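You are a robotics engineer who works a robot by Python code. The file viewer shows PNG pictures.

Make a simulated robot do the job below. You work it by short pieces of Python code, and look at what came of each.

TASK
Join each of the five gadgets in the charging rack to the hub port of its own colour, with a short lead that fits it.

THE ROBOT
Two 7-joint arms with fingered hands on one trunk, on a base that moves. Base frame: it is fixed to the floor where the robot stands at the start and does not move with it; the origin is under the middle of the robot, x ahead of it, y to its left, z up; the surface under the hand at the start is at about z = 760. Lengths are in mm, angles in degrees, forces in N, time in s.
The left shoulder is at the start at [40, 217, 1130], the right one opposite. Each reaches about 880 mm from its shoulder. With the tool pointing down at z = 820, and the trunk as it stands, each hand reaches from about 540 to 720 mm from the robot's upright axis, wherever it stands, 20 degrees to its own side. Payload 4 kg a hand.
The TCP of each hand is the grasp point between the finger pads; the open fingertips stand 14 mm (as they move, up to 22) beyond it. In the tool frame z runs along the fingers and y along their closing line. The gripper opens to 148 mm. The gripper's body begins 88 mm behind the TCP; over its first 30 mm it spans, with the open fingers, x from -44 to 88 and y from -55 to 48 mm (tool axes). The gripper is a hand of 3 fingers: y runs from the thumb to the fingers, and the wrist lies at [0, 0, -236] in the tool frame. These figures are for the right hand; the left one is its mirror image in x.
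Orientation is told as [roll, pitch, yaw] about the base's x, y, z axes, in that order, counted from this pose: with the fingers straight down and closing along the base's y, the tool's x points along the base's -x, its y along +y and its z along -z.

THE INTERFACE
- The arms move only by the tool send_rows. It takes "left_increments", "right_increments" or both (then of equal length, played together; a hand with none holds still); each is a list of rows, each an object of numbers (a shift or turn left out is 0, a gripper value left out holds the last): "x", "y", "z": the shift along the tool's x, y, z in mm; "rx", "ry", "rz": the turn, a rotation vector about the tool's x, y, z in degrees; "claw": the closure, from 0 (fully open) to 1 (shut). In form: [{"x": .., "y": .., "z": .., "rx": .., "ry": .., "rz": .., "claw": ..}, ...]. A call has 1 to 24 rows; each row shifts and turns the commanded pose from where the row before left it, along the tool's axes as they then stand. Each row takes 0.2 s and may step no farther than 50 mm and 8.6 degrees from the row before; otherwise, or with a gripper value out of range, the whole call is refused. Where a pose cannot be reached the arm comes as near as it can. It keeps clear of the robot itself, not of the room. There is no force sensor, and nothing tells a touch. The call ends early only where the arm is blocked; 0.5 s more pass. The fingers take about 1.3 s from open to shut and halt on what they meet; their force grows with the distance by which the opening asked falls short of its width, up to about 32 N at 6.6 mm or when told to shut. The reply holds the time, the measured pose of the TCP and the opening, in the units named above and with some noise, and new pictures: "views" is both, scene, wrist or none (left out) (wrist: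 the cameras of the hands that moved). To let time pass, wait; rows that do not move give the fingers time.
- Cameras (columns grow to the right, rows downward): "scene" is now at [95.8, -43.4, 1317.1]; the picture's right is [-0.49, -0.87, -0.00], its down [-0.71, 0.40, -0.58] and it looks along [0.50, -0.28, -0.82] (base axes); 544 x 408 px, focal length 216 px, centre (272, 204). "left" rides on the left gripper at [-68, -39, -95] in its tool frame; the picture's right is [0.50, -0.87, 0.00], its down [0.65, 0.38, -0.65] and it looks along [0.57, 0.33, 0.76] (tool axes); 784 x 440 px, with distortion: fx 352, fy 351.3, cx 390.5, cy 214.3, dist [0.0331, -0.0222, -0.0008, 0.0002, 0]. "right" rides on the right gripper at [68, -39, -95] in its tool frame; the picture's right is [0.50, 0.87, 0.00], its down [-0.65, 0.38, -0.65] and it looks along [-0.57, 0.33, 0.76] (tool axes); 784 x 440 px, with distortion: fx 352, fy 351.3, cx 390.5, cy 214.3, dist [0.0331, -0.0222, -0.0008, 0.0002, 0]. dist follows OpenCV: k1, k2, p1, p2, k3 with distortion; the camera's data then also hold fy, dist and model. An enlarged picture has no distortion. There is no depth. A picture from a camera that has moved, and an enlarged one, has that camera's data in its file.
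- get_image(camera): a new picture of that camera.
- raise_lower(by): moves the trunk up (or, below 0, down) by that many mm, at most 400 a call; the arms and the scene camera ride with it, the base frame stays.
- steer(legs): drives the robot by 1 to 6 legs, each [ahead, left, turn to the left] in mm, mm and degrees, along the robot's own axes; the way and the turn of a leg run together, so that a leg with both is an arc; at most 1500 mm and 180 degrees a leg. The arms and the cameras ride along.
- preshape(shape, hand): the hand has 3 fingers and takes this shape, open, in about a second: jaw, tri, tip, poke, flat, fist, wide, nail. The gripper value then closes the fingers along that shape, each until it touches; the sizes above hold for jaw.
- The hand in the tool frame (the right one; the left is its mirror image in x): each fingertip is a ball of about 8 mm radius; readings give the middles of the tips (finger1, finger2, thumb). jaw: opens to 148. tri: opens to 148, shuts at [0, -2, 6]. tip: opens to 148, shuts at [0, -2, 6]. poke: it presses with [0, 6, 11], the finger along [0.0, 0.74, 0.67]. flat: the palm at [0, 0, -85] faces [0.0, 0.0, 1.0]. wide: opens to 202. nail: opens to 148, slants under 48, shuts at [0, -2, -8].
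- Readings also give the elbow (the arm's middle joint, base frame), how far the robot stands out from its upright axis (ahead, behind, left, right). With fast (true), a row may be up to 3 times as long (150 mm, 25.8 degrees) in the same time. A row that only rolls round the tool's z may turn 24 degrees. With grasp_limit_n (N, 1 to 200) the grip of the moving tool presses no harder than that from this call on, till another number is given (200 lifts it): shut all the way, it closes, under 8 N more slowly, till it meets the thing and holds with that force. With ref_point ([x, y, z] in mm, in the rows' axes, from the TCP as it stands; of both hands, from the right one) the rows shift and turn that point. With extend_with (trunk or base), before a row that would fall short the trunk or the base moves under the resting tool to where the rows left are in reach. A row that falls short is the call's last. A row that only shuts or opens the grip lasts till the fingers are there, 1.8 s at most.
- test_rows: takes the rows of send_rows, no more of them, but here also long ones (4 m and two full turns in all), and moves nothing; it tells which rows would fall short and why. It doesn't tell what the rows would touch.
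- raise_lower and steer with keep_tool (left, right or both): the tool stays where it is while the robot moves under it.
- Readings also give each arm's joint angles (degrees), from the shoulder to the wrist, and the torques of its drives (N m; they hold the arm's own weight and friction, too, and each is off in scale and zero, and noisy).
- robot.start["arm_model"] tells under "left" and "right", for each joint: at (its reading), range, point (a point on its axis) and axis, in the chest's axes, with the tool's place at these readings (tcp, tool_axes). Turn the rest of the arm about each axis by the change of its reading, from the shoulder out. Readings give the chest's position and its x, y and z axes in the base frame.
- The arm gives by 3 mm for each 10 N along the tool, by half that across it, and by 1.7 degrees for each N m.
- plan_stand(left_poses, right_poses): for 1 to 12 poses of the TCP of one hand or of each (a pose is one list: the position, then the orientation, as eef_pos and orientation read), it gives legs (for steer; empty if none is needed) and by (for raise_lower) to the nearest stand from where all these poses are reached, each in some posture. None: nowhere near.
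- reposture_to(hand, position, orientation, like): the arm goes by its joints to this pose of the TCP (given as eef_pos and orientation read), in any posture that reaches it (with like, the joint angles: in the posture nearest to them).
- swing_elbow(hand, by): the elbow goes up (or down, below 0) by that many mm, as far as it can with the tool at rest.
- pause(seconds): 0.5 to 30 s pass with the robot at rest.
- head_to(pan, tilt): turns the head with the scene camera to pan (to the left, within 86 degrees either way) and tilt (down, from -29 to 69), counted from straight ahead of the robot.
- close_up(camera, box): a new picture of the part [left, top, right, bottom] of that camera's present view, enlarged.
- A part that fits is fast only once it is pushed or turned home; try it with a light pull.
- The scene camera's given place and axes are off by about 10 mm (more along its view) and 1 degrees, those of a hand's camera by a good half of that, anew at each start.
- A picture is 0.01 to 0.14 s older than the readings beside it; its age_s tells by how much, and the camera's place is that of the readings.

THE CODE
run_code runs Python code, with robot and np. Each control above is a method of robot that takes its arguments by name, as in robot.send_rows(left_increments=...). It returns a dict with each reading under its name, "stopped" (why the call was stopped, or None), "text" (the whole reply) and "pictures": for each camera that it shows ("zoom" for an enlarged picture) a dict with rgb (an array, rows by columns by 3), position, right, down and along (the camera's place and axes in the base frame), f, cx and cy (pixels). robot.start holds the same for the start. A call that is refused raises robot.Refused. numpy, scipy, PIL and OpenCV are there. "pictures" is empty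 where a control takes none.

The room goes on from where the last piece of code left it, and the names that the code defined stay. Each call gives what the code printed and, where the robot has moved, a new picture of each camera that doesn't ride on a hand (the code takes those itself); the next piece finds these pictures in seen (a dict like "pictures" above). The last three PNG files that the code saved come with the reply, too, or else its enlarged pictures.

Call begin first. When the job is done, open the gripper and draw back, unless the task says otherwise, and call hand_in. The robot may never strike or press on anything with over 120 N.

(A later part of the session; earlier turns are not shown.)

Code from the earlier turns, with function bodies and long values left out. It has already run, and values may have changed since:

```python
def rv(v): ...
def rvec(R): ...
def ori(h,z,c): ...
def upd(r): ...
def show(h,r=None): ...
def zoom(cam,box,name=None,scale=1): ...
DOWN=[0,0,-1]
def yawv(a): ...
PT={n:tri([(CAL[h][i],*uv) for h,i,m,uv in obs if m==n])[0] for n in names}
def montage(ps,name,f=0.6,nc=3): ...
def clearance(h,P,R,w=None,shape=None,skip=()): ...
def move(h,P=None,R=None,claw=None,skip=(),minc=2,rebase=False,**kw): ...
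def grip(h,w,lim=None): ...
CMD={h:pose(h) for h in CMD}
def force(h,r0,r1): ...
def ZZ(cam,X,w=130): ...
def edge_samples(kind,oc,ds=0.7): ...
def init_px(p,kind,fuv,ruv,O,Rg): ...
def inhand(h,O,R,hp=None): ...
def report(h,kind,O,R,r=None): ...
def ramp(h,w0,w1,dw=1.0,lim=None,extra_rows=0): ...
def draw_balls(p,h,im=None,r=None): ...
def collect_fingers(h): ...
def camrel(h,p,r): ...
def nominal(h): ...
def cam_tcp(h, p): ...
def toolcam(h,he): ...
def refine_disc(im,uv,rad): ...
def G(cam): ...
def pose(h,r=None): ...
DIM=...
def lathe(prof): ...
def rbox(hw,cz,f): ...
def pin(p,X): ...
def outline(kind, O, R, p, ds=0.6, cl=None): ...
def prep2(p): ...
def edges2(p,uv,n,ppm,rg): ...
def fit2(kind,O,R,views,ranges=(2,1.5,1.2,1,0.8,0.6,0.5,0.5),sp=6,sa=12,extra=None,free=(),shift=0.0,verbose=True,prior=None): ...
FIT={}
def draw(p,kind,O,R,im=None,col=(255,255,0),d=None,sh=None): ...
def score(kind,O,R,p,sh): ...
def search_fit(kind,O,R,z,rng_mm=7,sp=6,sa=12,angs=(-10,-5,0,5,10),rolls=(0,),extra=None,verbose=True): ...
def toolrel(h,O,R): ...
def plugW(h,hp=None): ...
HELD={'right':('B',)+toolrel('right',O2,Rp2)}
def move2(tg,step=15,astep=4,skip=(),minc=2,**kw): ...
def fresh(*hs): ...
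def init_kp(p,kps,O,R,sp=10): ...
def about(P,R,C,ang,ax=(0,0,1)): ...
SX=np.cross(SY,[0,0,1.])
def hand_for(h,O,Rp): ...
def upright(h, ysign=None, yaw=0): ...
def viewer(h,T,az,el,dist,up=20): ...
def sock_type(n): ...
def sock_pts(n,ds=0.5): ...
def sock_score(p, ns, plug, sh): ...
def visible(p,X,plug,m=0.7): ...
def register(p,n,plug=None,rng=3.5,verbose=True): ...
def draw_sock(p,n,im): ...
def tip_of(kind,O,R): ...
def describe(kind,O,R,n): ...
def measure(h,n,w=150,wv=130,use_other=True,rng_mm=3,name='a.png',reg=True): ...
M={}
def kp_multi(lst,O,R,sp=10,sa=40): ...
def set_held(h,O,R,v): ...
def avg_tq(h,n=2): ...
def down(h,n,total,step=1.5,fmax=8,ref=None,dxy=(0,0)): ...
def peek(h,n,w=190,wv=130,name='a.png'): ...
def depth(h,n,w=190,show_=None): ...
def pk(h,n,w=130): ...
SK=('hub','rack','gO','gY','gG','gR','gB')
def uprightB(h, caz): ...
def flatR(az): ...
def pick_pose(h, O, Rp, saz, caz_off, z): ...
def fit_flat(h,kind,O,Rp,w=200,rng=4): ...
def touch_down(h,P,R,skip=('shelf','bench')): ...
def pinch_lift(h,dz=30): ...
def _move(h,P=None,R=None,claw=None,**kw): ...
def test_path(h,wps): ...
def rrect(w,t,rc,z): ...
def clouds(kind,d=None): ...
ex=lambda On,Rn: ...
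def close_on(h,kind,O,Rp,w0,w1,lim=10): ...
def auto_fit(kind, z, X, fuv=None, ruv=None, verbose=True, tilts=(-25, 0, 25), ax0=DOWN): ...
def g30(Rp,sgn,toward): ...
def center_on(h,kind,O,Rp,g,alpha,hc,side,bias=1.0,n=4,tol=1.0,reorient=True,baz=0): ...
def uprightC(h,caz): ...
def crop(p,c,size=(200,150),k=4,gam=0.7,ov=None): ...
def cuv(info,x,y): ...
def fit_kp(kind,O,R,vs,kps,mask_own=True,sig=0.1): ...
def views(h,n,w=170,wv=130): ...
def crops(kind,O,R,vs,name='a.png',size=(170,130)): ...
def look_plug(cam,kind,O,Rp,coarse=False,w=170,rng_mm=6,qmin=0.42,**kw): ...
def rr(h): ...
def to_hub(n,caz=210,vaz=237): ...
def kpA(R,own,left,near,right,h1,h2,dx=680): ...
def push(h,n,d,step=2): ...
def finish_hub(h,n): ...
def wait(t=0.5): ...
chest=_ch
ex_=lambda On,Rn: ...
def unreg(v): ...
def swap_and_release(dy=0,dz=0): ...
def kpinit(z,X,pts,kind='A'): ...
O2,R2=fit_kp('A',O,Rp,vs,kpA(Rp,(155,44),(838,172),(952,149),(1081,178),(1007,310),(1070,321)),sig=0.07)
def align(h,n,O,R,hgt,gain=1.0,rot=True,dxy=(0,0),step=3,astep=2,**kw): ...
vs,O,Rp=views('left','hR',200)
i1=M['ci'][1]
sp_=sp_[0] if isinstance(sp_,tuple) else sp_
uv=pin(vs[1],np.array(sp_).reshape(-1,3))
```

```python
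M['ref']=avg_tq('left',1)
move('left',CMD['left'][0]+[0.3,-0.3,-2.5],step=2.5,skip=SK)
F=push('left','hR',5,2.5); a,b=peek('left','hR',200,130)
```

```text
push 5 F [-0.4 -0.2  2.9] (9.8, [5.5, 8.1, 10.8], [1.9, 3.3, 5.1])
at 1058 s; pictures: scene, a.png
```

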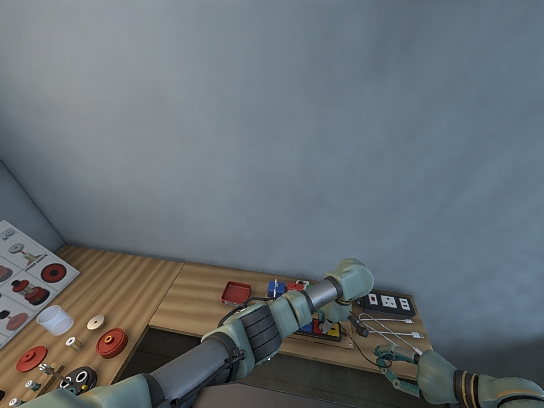

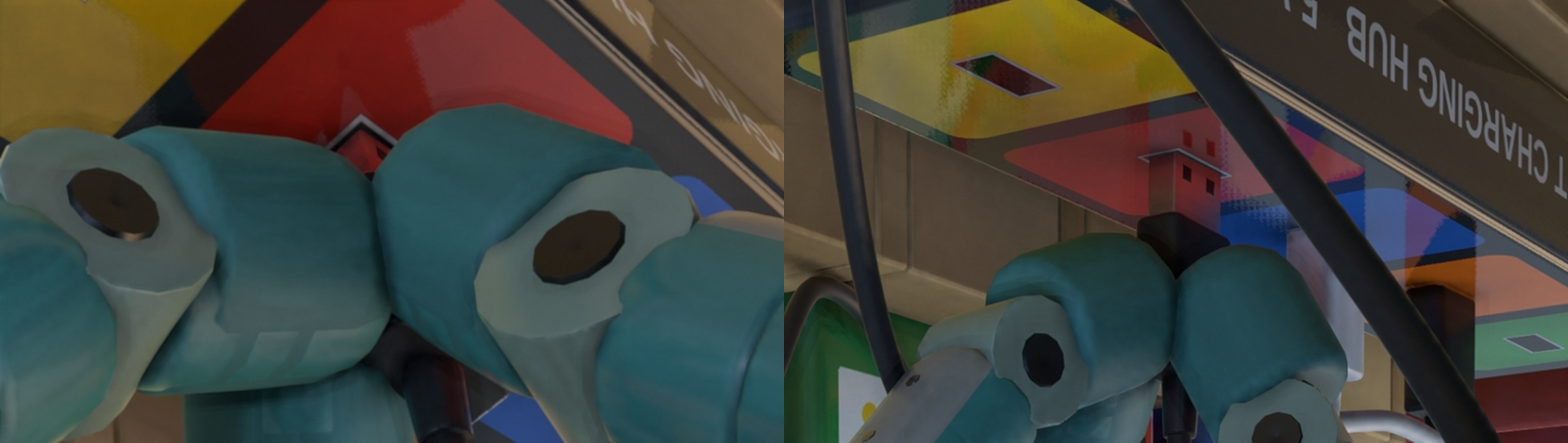

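```python
move('left',CMD['left'][0]+[0,0,-10],step=3.4,skip=SK,grasp_limit_n=17); F=force('left',M['ref'],avg_tq('left',1)); print(F.round(1),rr('left')); a,b=peek('left','hR',200,130)
```

```text
[ 1.  -4.6  2.4] (0.0, [6.4, 8.1, 7.4], [7.1, 6.8, 6.8])
at 1060 s; pictures: scene, a.png
```

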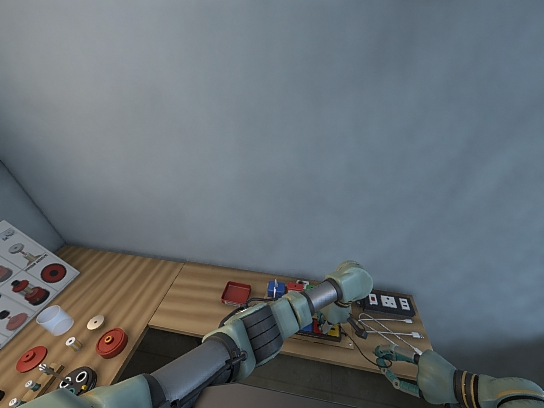

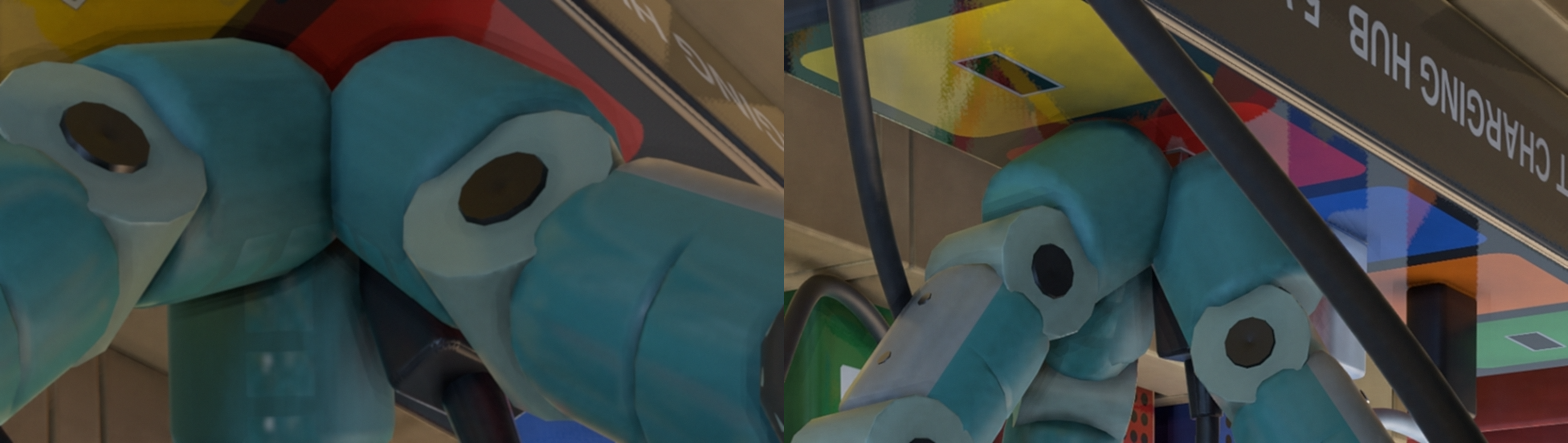

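```python
move('left',CMD['left'][0]+[0,-1.5,0],step=1.5,skip=SK,grasp_limit_n=8); a,b=peek('left','hR',200,130)
ramp('left',2,26,2); c,d=peek('left','hR',200,130); print(rr('left')); montage([a,b,c,d],'a.png',1,2)
```

```text
(26.6, [20.5, 20.6, 20.2], [4.8, 5.4, 6.7])
at 1064 s; pictures: scene, a.png
```

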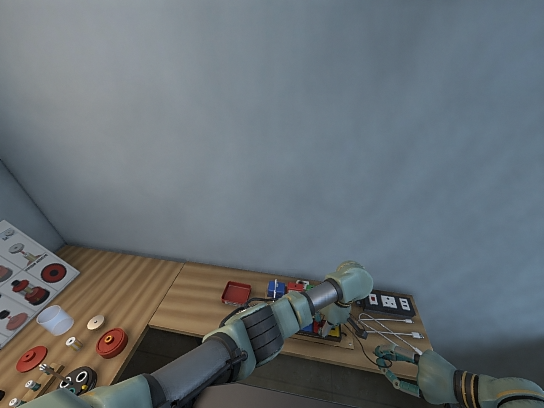

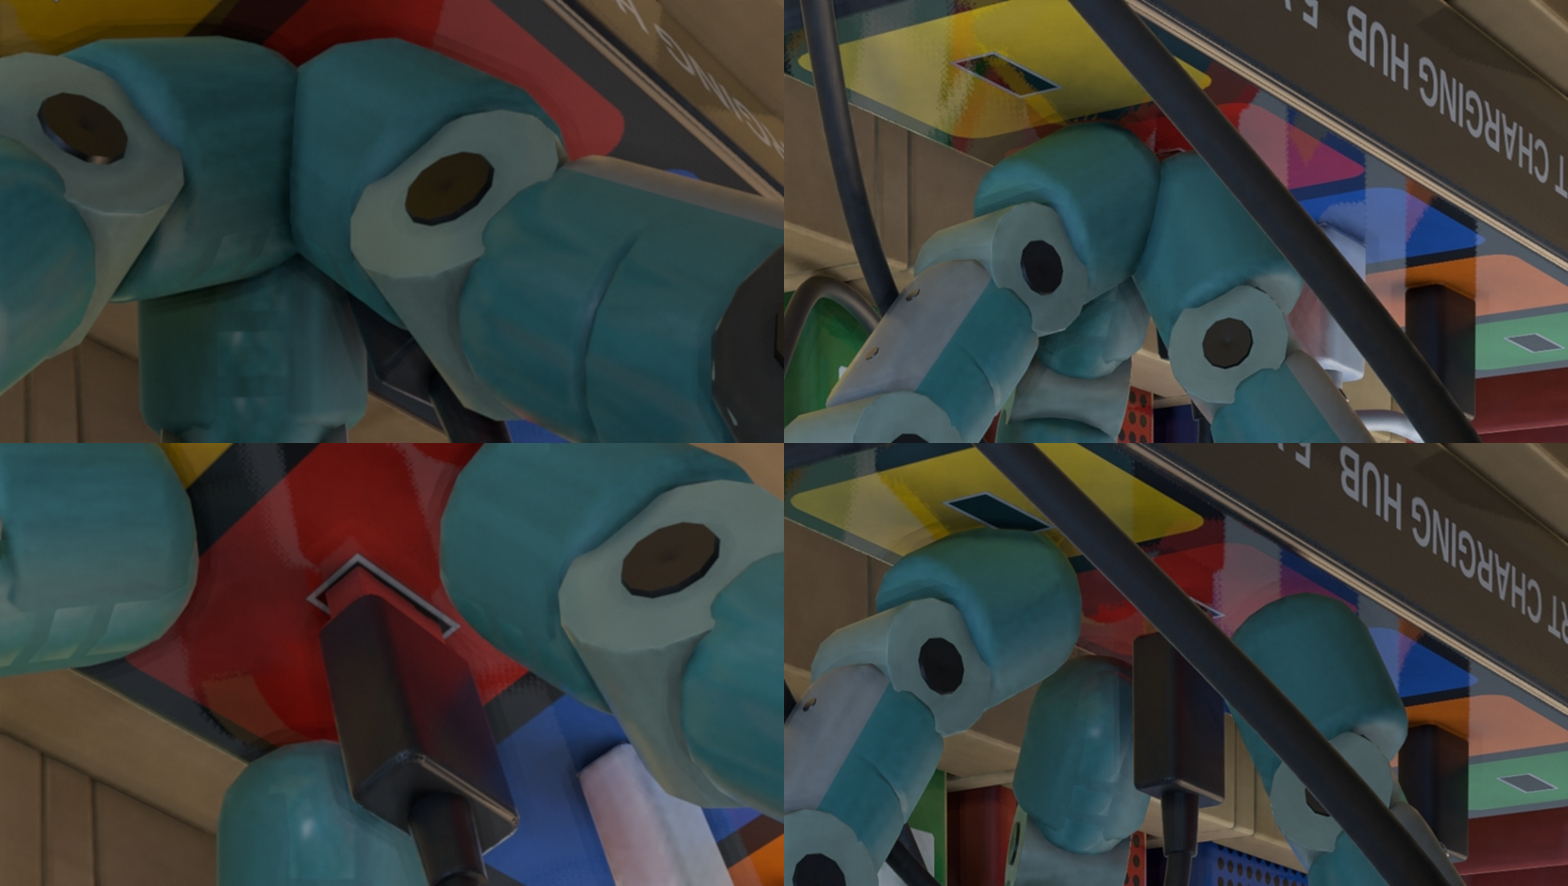

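```python
def hand_off(h,n):
    v=ZZ(h,PT[n]+[0,0,10],200); return v
Rv_=ori('left',DOWN,yawv(210)); e=pose('left')[0]-CMD['left'][0]; print(e)
Pn=PT['hR']+[0,-2.2,6+13+5]
move('left',Pn,Rv_,step=3,astep=3,skip=SK); wait(0.5)
Rs=np.stack([np.cross(SX,[0,0,-1.]),SX,[0,0,-1.]],1); Os=PT['hR']+[0,0,6]
v=ZZ('left',PT['hR']+[0,0,14],200); v=register(v,'hR',('A',Os,Rs),rng=3)
ex_=lambda On,Rn:np.r_[(On-PT['hR'])[:2]/0.3,Rn[:2,2]/0.03]
O2,R2=fit2('A',Os,Rs,[v],ranges=(1.5,1,0.8,0.6,0.5),extra=ex_); report('left','A',O2-v['reg'],R2); print(O2-PT['hR'])
montage([draw_sock(v,'hR',draw(v,'A',O2,R2)),ZZ('right',PT['hR']+[0,0,14],130)],'a.png',1,2)
```

```text
[0.26 0.32 0.64]
reg hR [-0.25  1.47] score 17.0 n 16
fit [(71, 157)] O [462.5  -76.97 801.86] axis [-0.01  0.01 -1.  ] x [0.05 1.   0.01]
tips in plug frame [[-23.3, 1.1, -13.1], [9.8, 16.7, -13.9], [7.7, -18.2, -12.2]] mean [ -1.9  -0.1 -13. ] | tilt 0.8 o [-1.2  1.5 19.1] ax [0.01 0.01 1.  ] x [-0.54  0.84 -0.01]
[ 0.09 -0.14  3.98]
at 1066 s; pictures: scene, a.png
```

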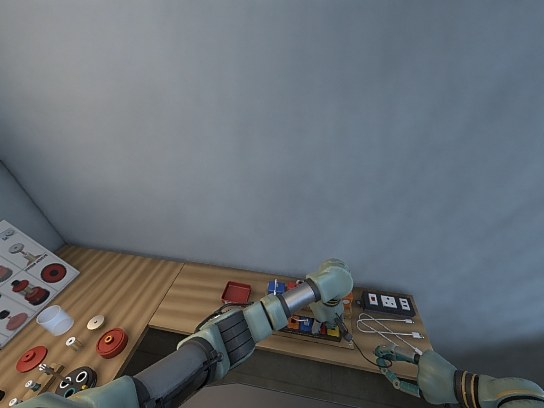

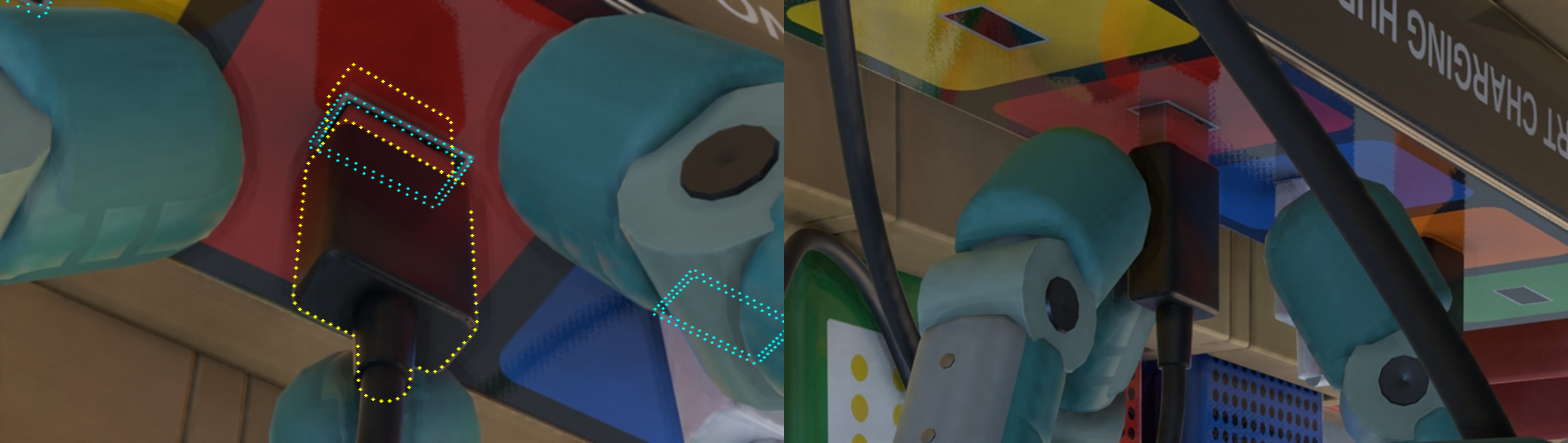

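```python
move('left',CMD['left'][0]+[0.1,-0.9,0],step=2,skip=SK); M['ref']=avg_tq('left',2)
ramp('left',26,14,2,lim=20); grip('left',10); grip('left',6); r=avg_tq('left',1); print(rr('left'),force('left',M['ref'],r).round(1)); a,b=peek('left','hR',200,130)
F=push('left','hR',8,2.7); c,d=peek('left','hR',200,130); montage([a,b,c,d],'a.png',1,2)
```

```text
(12.5, [8.5, 9.3, 10.6], [2.5, 4.8, 3.6]) [ 0.3 -0.5 -1.5]
push 8 F [-1.5  0.2 10.1] (13.0, [8.5, 9.7, 10.6], [2.5, 2.9, 3.6])
at 1073 s; pictures: scene, a.png
```

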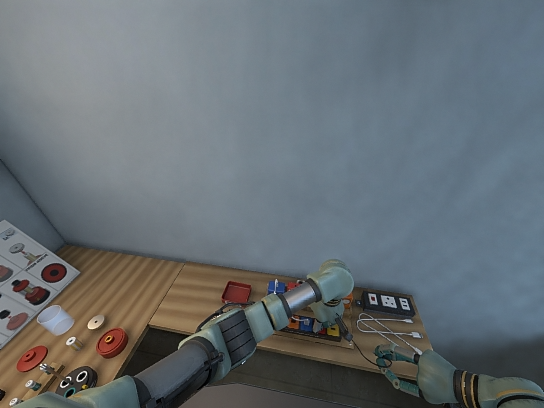

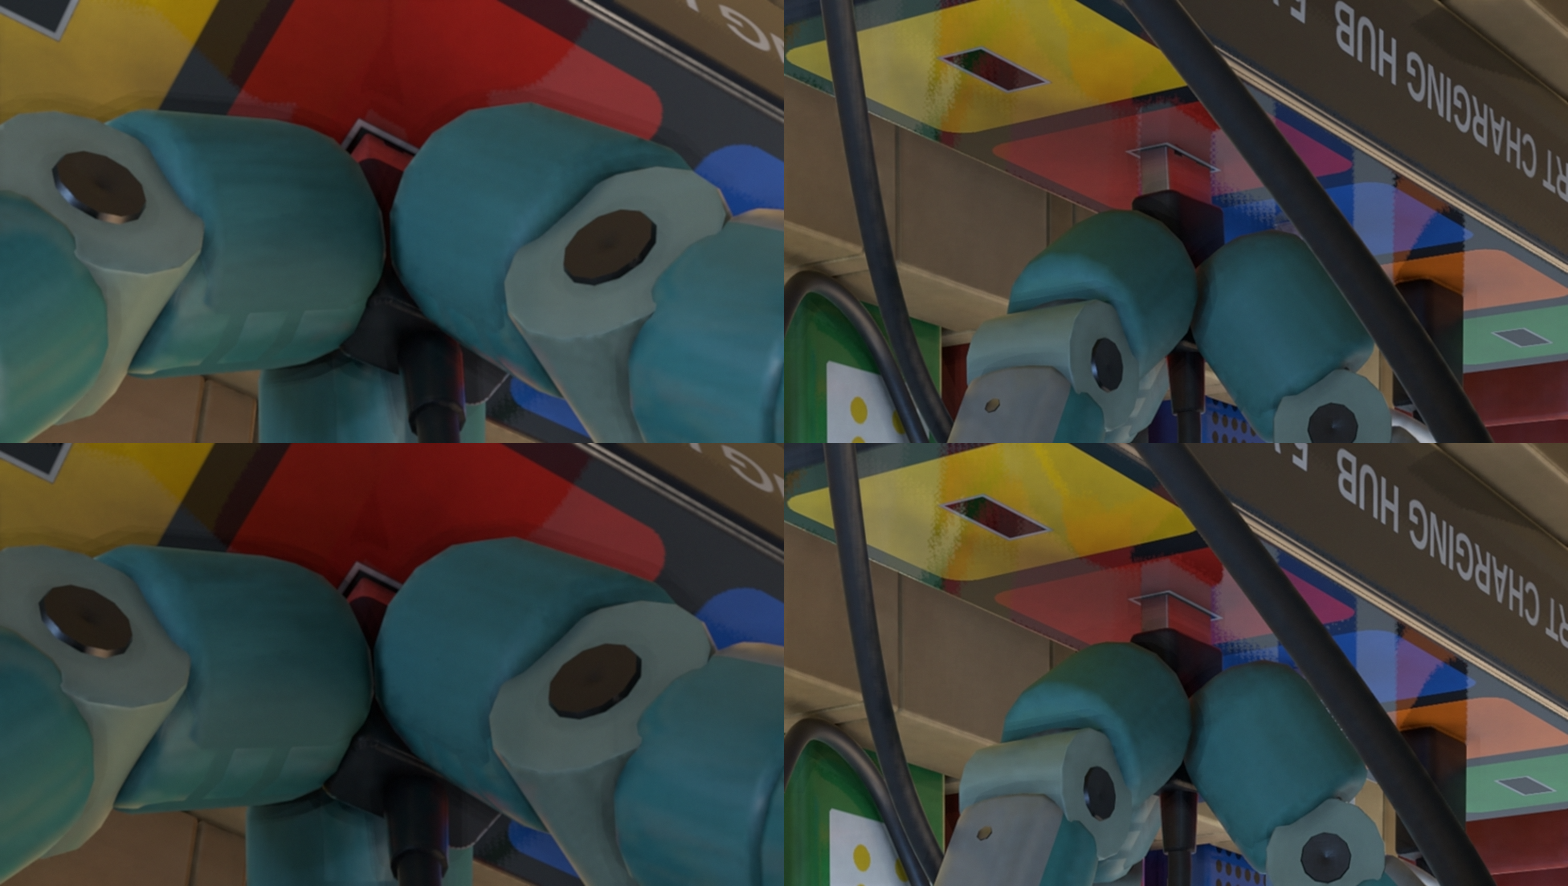

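```python
F=push('left','hR',7,2.4); c,d=peek('left','hR',200,130)
```

```text
push 7 F [-2.8  0.9 15.2] (13.6, [6.8, 8.9, 10.6], [2.2, 2.7, 3.6])
at 1074 s; pictures: scene, a.png
```

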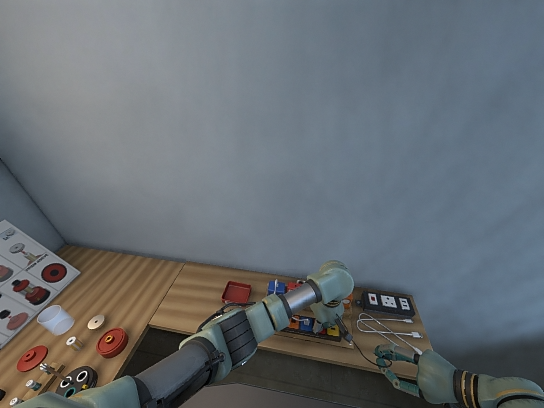

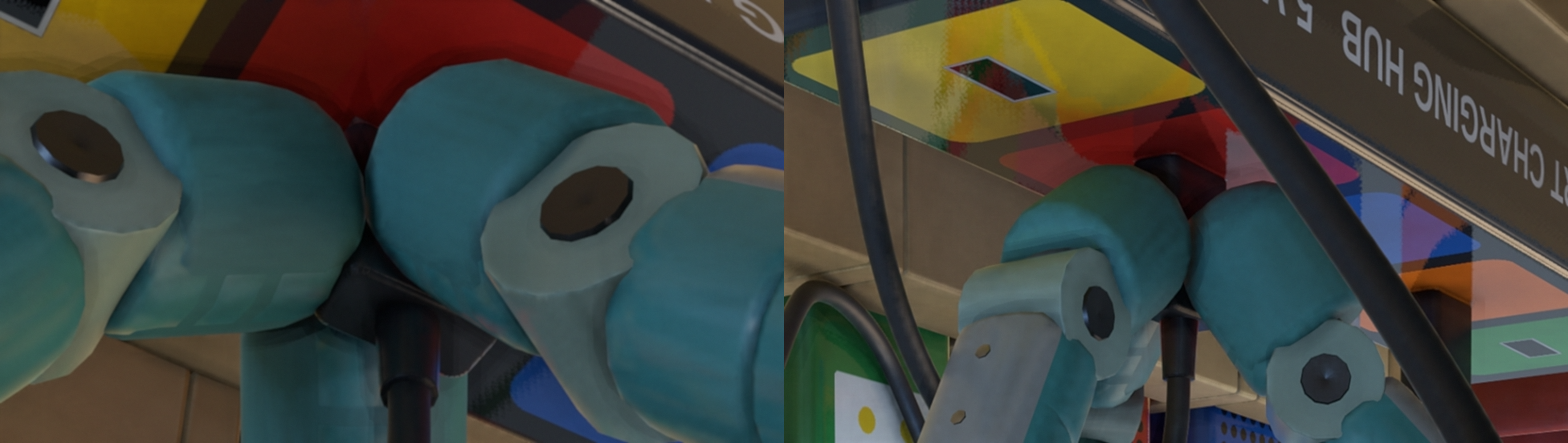

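```python
finish_hub('left','hR'); a,b=peek('left','hR',200,130)
move('left',CMD['left'][0]+[0,0,22],step=6,skip=SK); ramp('left',26,40,3); move('left',CMD['left'][0]+[0,0,50],step=10,skip=SK)
c=G('left'); d=G('right'); montage([a,b,c,d],'a.png',1,2); print(rr('right'))
```

```text
push 2 F [-1.4 -0.2 17.2] (13.8, [6.9, 8.9, 10.6], [1.5, 2.7, 3.6])
pull [ 1.  -3.2  1.2]
pull [ 1.3 -3.2 -1.4]
pull [ 2.1 -4.  -3.9]
(7.6, [9.4, 11.3, 10.1], [5.1, 5.2, 4.9])
at 1086 s; pictures: scene, a.png
```

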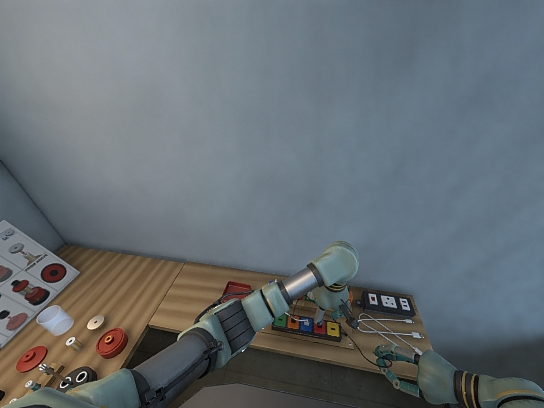

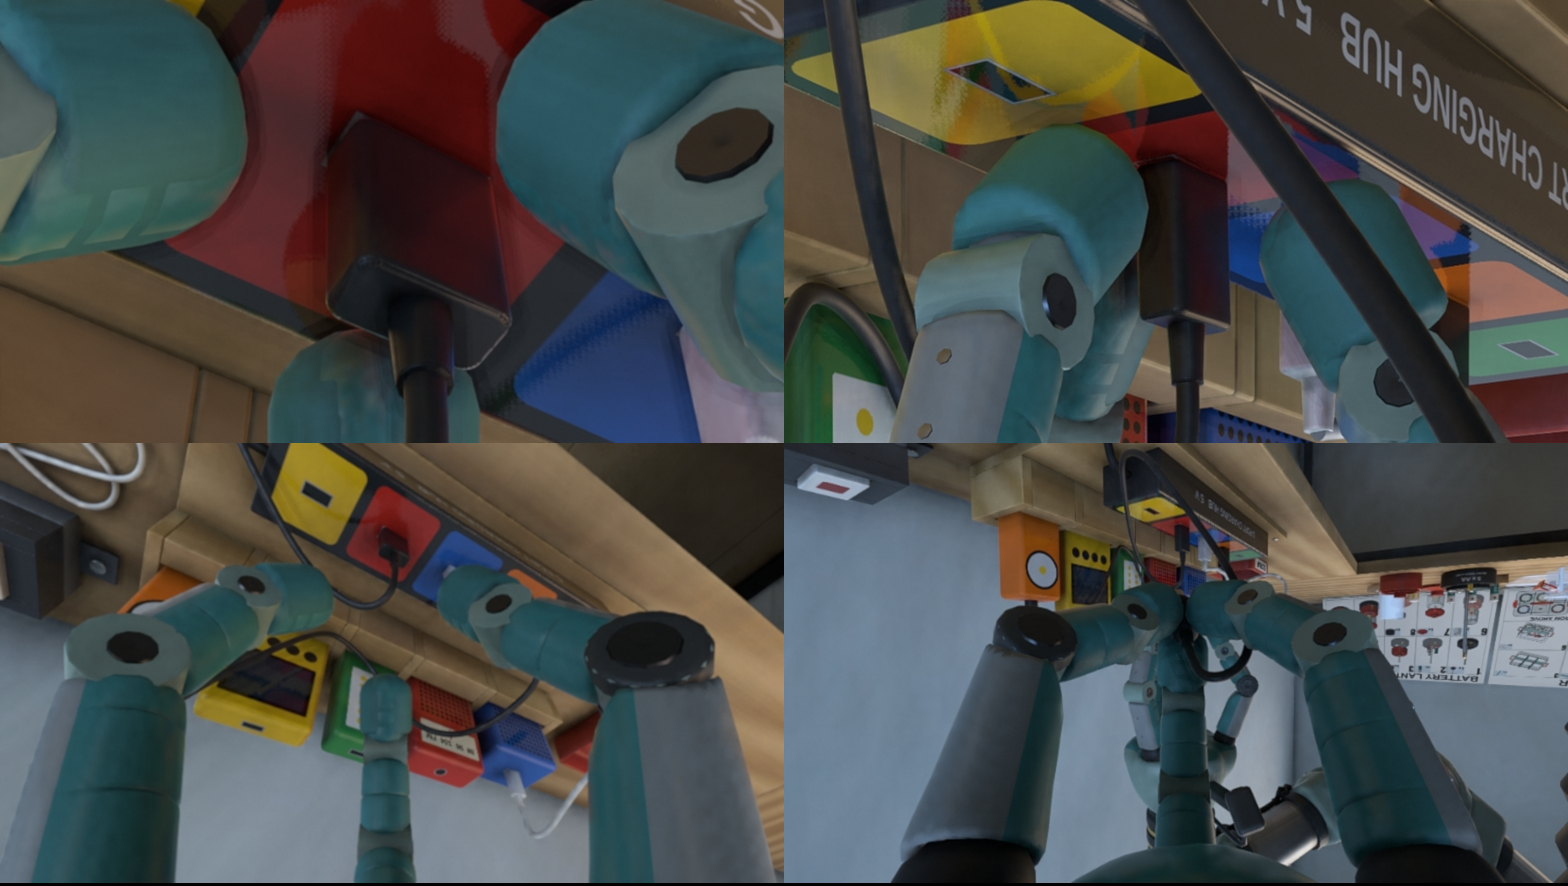

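```python
fresh(); Pv,Rv=viewer('left',PT['gR'],138,17,280,up=10); print(Pv)
move('left',CMD['left'][0]+[0,0,90],step=15,skip=SK)
r=move('left',Pv+[-10,60,80],Rv,claw=0.2,step=18,astep=5); show('left')
r=upd(robot.raise_lower(by=-70,keep_tool='both')); print(r['stopped'],chest()[0]); fresh(); show('left'); show('right')
Pg,Rg=hand_for('right',PT['gR']+[0,0,35],uprightB('right',235)); print(Pg,Rg[:,2],{k:round(v) for k,v in clearance('right',Pg-[0,0,35],Rg,skip=('other',)).items()})
Rm=ori('right',[0.15,0.3,-0.94],yawv(240))
print(test_path('right',[([385,-130,1000],Rm),([440,-30,1030],Rg),([520,10,980],Rg),(Pg,Rg),(Pg-[0,0,40],Rg)]))
zoom('scene',[200,230,440,406],'a.png')
```

```text
[445.21 109.16 924.18]
left P [ 435.7  169.2 1001.8] z [ 0.49 -0.45 -0.74] c [-0.55  0.5  -0.67] w 115.7 q [ 19  46 -28 135  75 -90 -22] stop None
None [   0.88    1.53 1239.6 ]
left P [ 435.   169.4 1003.3] z [ 0.49 -0.45 -0.74] c [-0.55  0.5  -0.67] w 115.7 q [ 32  49 -29 139  88 -98  -9] stop None
right P [ 370.2 -220.   890.7] z [ 0.43  0.67 -0.61] c [-0.33 -0.51 -0.79] w 7.6 q [ 56  78 -99 127  56 -11 -54] stop None
[554.36  11.01 914.11] [-0.14  0.17 -0.98] {'wall': 16, 'shelf': 101, 'bench': 466, 'plate': 95, 'hub': 87, 'rack': 63, 'gB': 35, 'gR': 3, 'gG': 11, 'gY': 48, 'gO': 106, 'tray': 172, 'strip': 206}
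every row is in reach
at 1095 s; pictures: scene, a.png
```

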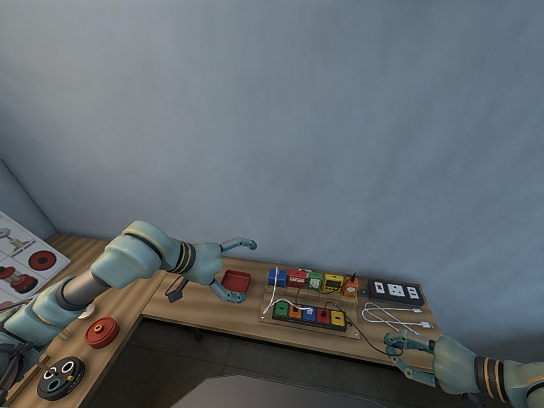

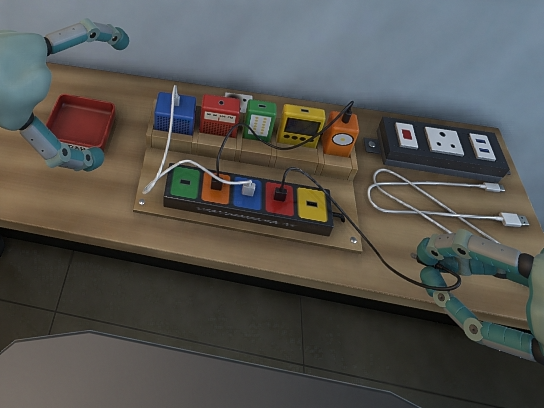

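```python
Pg,Rg=hand_for('right',PT['gR']+[0,0,35],uprightB('right',208)); print(Pg,Rg[:,2],{k:round(v) for k,v in clearance('right',Pg-[0,0,35],Rg,skip=('other',)).items()})
Rm=ori('right',[0.15,0.3,-0.94],yawv(230))
print(test_path('right',[([385,-130,1000],Rm),([430,-10,1050],Rg),([520,10,1000],Rg),(Pg,Rg),(Pg-[0,0,40],Rg)]))
r=move('right',[385,-130,1000],Rm,step=10,astep=3); a=zoom('scene',[200,230,440,406])
r=move('right',[430,-10,1050],Rg,step=10,astep=3); b=zoom('scene',[200,230,440,406])
r=move('right',[520,10,1000],Rg,step=10,astep=3); c=zoom('scene',[200,230,440,406]); show('right')
montage([a,b,c,G('right')],'a.png',1,2)
```

```text
[554.07  10.75 914.11] [-0.05  0.21 -0.98] {'wall': 38, 'shelf': 101, 'bench': 476, 'plate': 95, 'hub': 88, 'rack': 63, 'gB': 38, 'gR': 3, 'gG': 9, 'gY': 42, 'gO': 100, 'tray': 178, 'strip': 207}
every row is in reach
right P [521.4   7.3 998.9] z [-0.05  0.21 -0.98] c [-0.88 -0.47 -0.06] w 7.6 q [ 94  16 -97  85 126 -87   4] stop None
at 1106 s; pictures: scene, a.png
```

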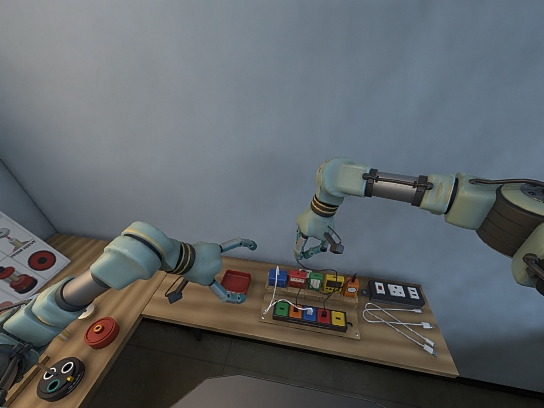

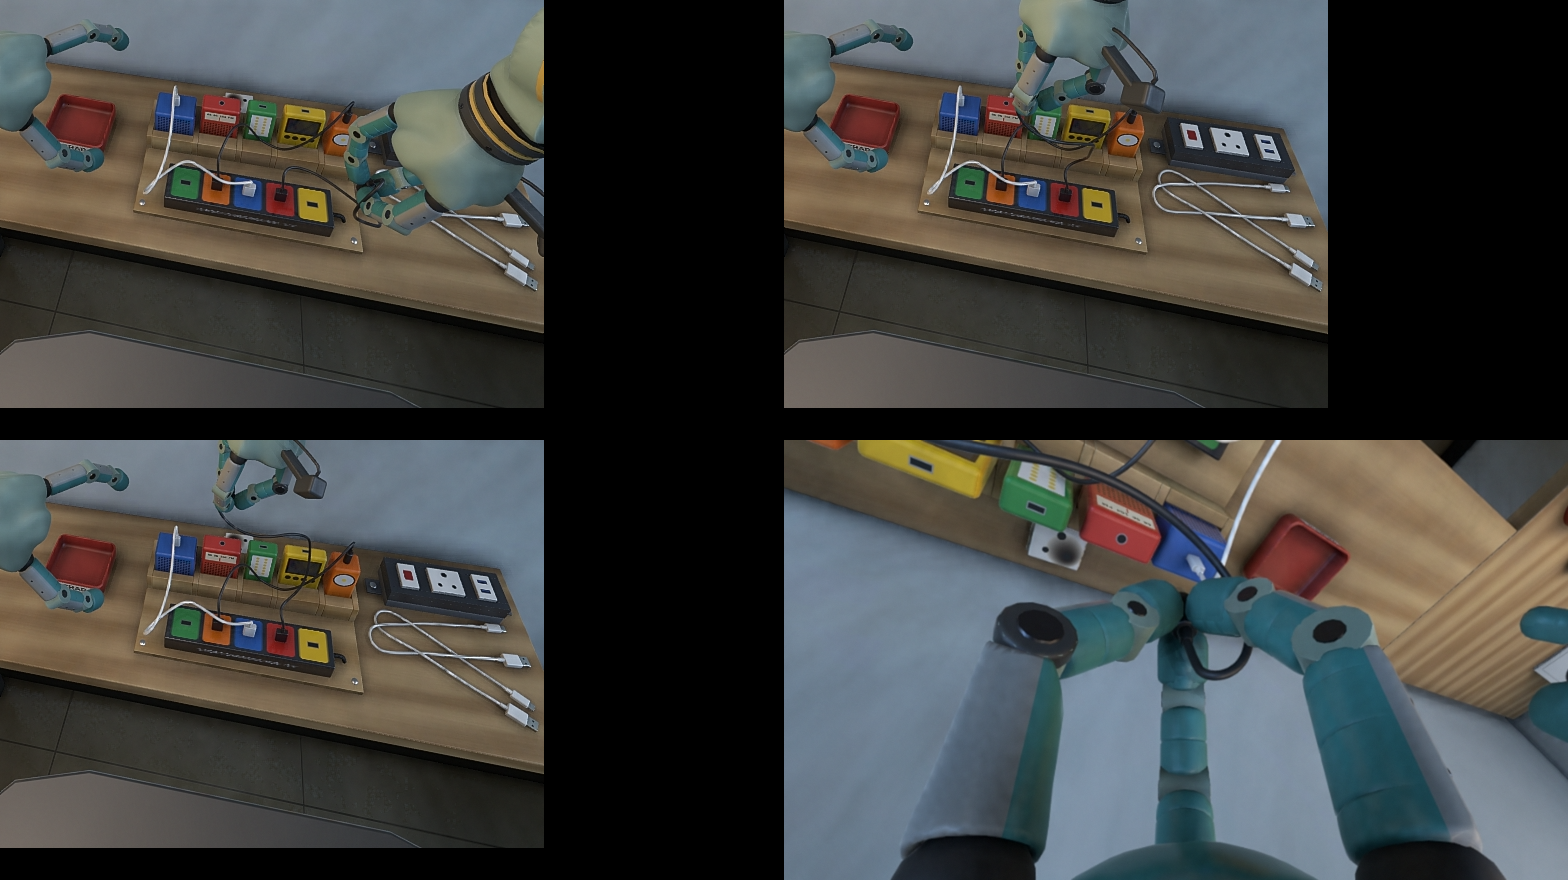

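```python
r=move2({'right':(Pg+[0,0,15],Rg),'left':(Pv,Rv)},step=8); r=move('right',Pg-[0,0,14],step=6); wait(1); show('right'); show('left')
vs,O,Rp=views('right','gR',190,120); describe('B',O,Rp,'gR')
montage([draw_sock(v,'gR',draw(v,'B',O,Rp)) for v in vs]+[v['full'] for v in vs],'a.png',1,2); zoom('scene',[200,230,440,406],'b.png')
```

```text
right P [554.9  10.3 898.5] z [-0.05  0.21 -0.98] c [-0.88 -0.47 -0.06] w 7.6 q [ 82  12 -97  71 118 -83  -7] stop None
left P [444.7 110.2 923.9] z [ 0.5  -0.45 -0.74] c [-0.55  0.49 -0.67] w 115.7 q [ 24  36 -36 134  69 -97 -14] stop None
reg gR [ 0.8  -0.69] score 45.3 n 48
reg gR [-1.01 -0.6 ] score 44.0 n 48
tip-socket [ 0.4  -0.34 10.7 ] lean(x,y) [0.3 0. ] yaw
at 1112 s; pictures: scene, a.png, b.png
```

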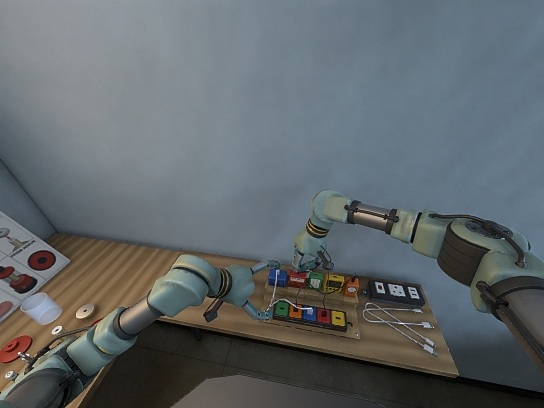

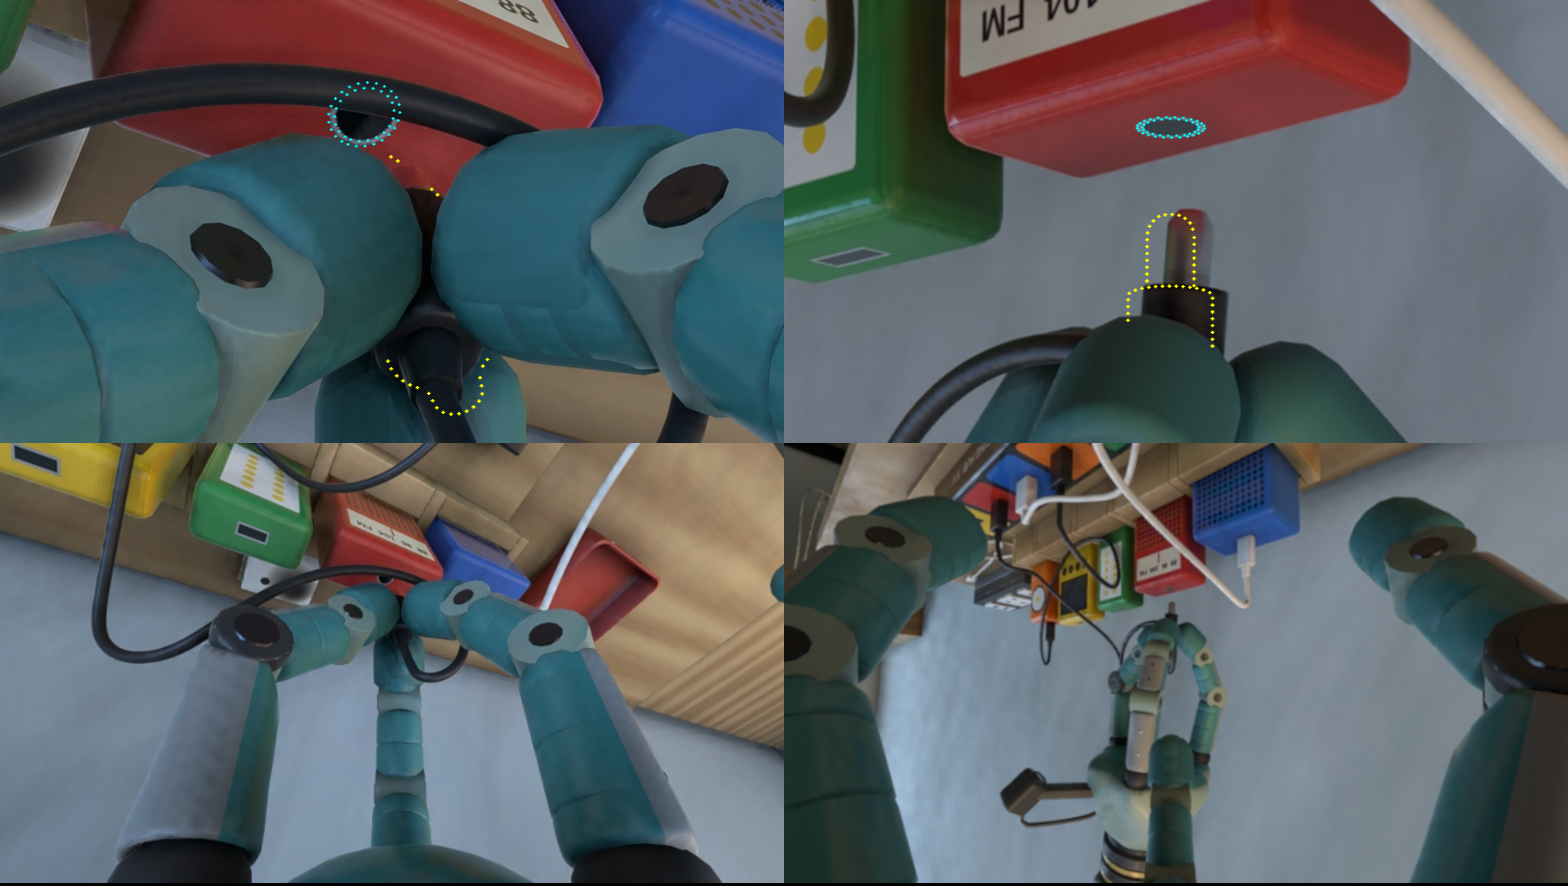

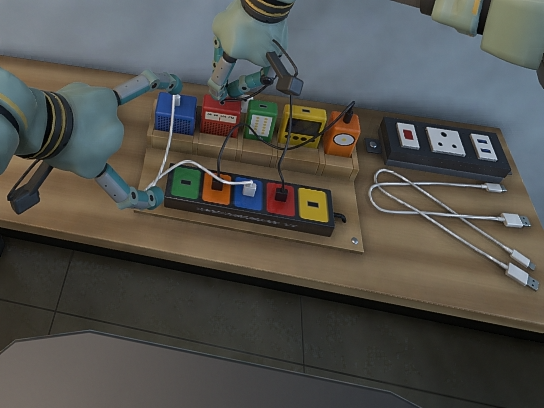

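```python
O1=O+yawv(48)*2.0+[0,0,-0.3]
O2,R2=fit2('B',O1,Rp,vs,ranges=(1.5,1.2,1,0.8,0.6,0.5,0.4,0.4),sp=3,sa=6); describe('B',O2,R2,'gR'); print(FIT['sd'].round(2)); report('right','B',O2-vs[0]['reg'],R2)
crops('B',O2,R2,vs,size=(170,150))
```

```text
fit [(4, 31), (64, 69)] O [554.53  13.1  879.9 ] axis [ 0.01  0.09 -1.  ] x [-1.    0.07 -0.  ]
tip-socket [ 0.95  2.44 10.46] lean(x,y) [0.6 5.1] yaw 
[0.15 0.15 0.07 0.58 0.59 4.45]
tips in plug frame [[8.8, 3.6, -15.3], [-9.8, 4.9, -14.2], [0.3, -10.4, -13.3]] mean [ -0.2  -0.6 -14.3] | tilt 7.7 o [-0.2 -1.7 19.3] ax [ 0.01 -0.13  0.99] x [0.85 0.53 0.06]
at 1112 s; pictures: a.png
```

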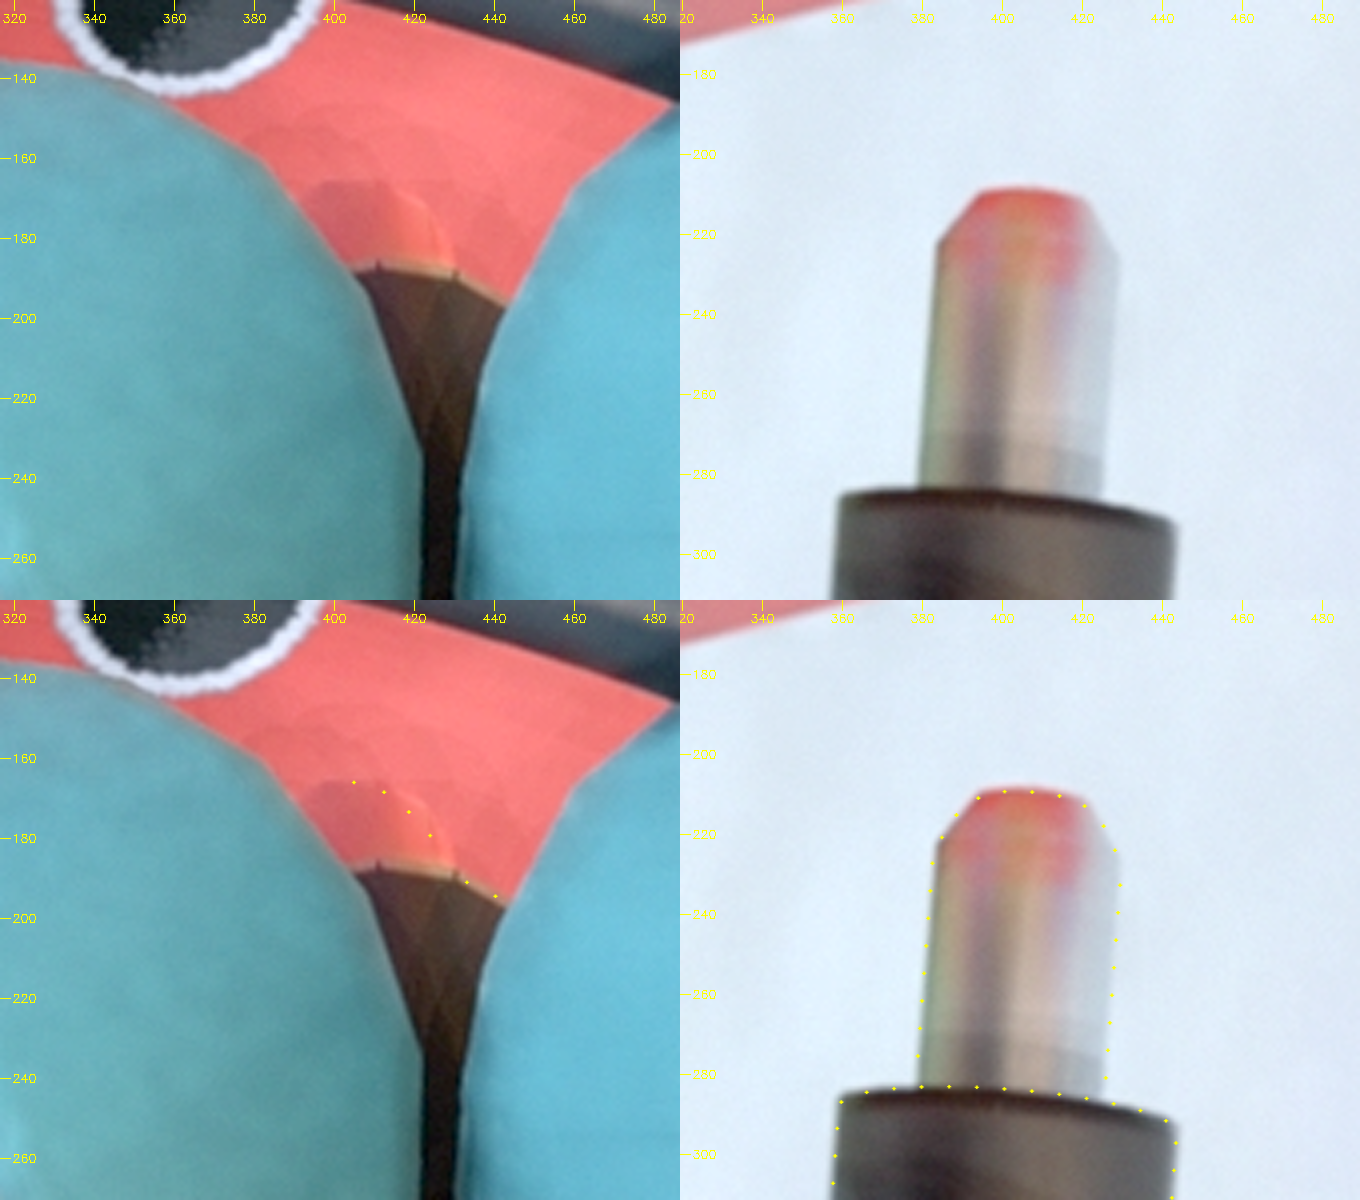

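```python
set_held('right',O2,R2,vs[0]); align('right','gR',O2,R2,3.0,grasp_limit_n=16); wait(0.8)
vs,O,Rp=views('right','gR',170,110)
O2,R2=fit2('B',O,Rp,vs,ranges=(1.2,1,0.8,0.6,0.5,0.4,0.4),sp=1.5,sa=4); describe('B',O2,R2,'gR'); print(FIT['sd'].round(2),rr('right'))
montage([draw_sock(v,'gR',draw(v,'B',O2,R2)) for v in vs]+vs,'a.png',1,2)
```

```text
reg gR [ 0.37 -0.32] score 90.0 n 25
reg gR [-1.09 -0.58] score 41.8 n 48
fit [(18, 33), (58, 68)] O [554.74  10.24 872.66] axis [-0.02  0.01 -1.  ] x [-1.    0.07  0.02]
tip-socket [ 0.91 -1.18  3.17] lean(x,y) [-1.   0.4] yaw 
[0.14 0.13 0.07 0.42 0.44 3.78] (8.0, [9.4, 11.3, 10.1], [5.1, 5.2, 4.9])
at 1114 s; pictures: scene, a.png
```

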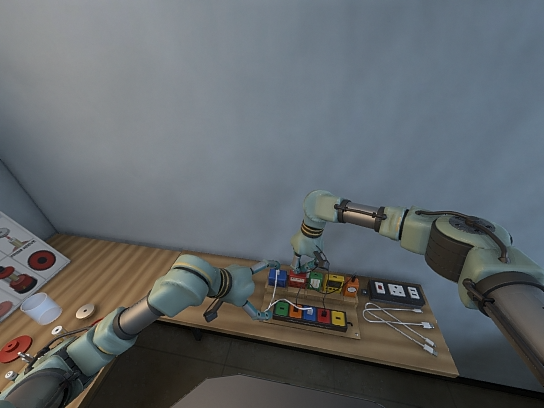

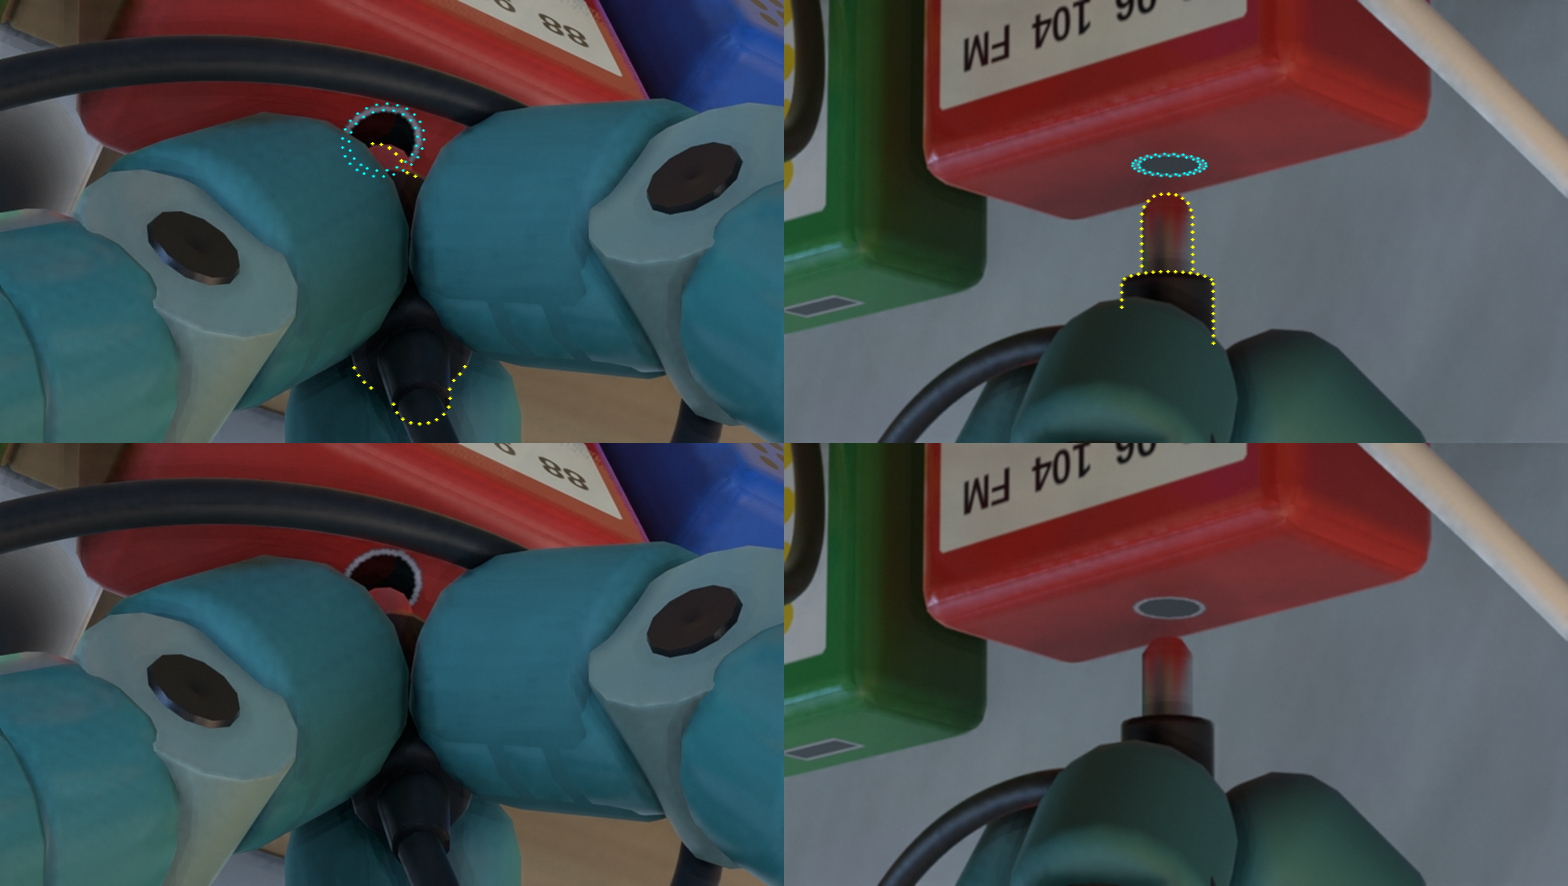

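```python
set_held('right',O2,R2,vs[0]); move('right',CMD['right'][0]+[-0.45,0.65,-1.5],step=1.5,skip=SK,grasp_limit_n=18); M['ref']=avg_tq('right',2); a,b=peek('right','gR',170,110)
F=push('right','gR',5,1.7); c,d=peek('right','gR',170,110); montage([a,b,c,d],'a.png',1,2)
```

```text
push 5 F [ 0.5 -1.   3.5] (7.8, [9.4, 11.3, 10.1], [5.1, 5.2, 4.9])
at 1117 s; pictures: scene, a.png
```

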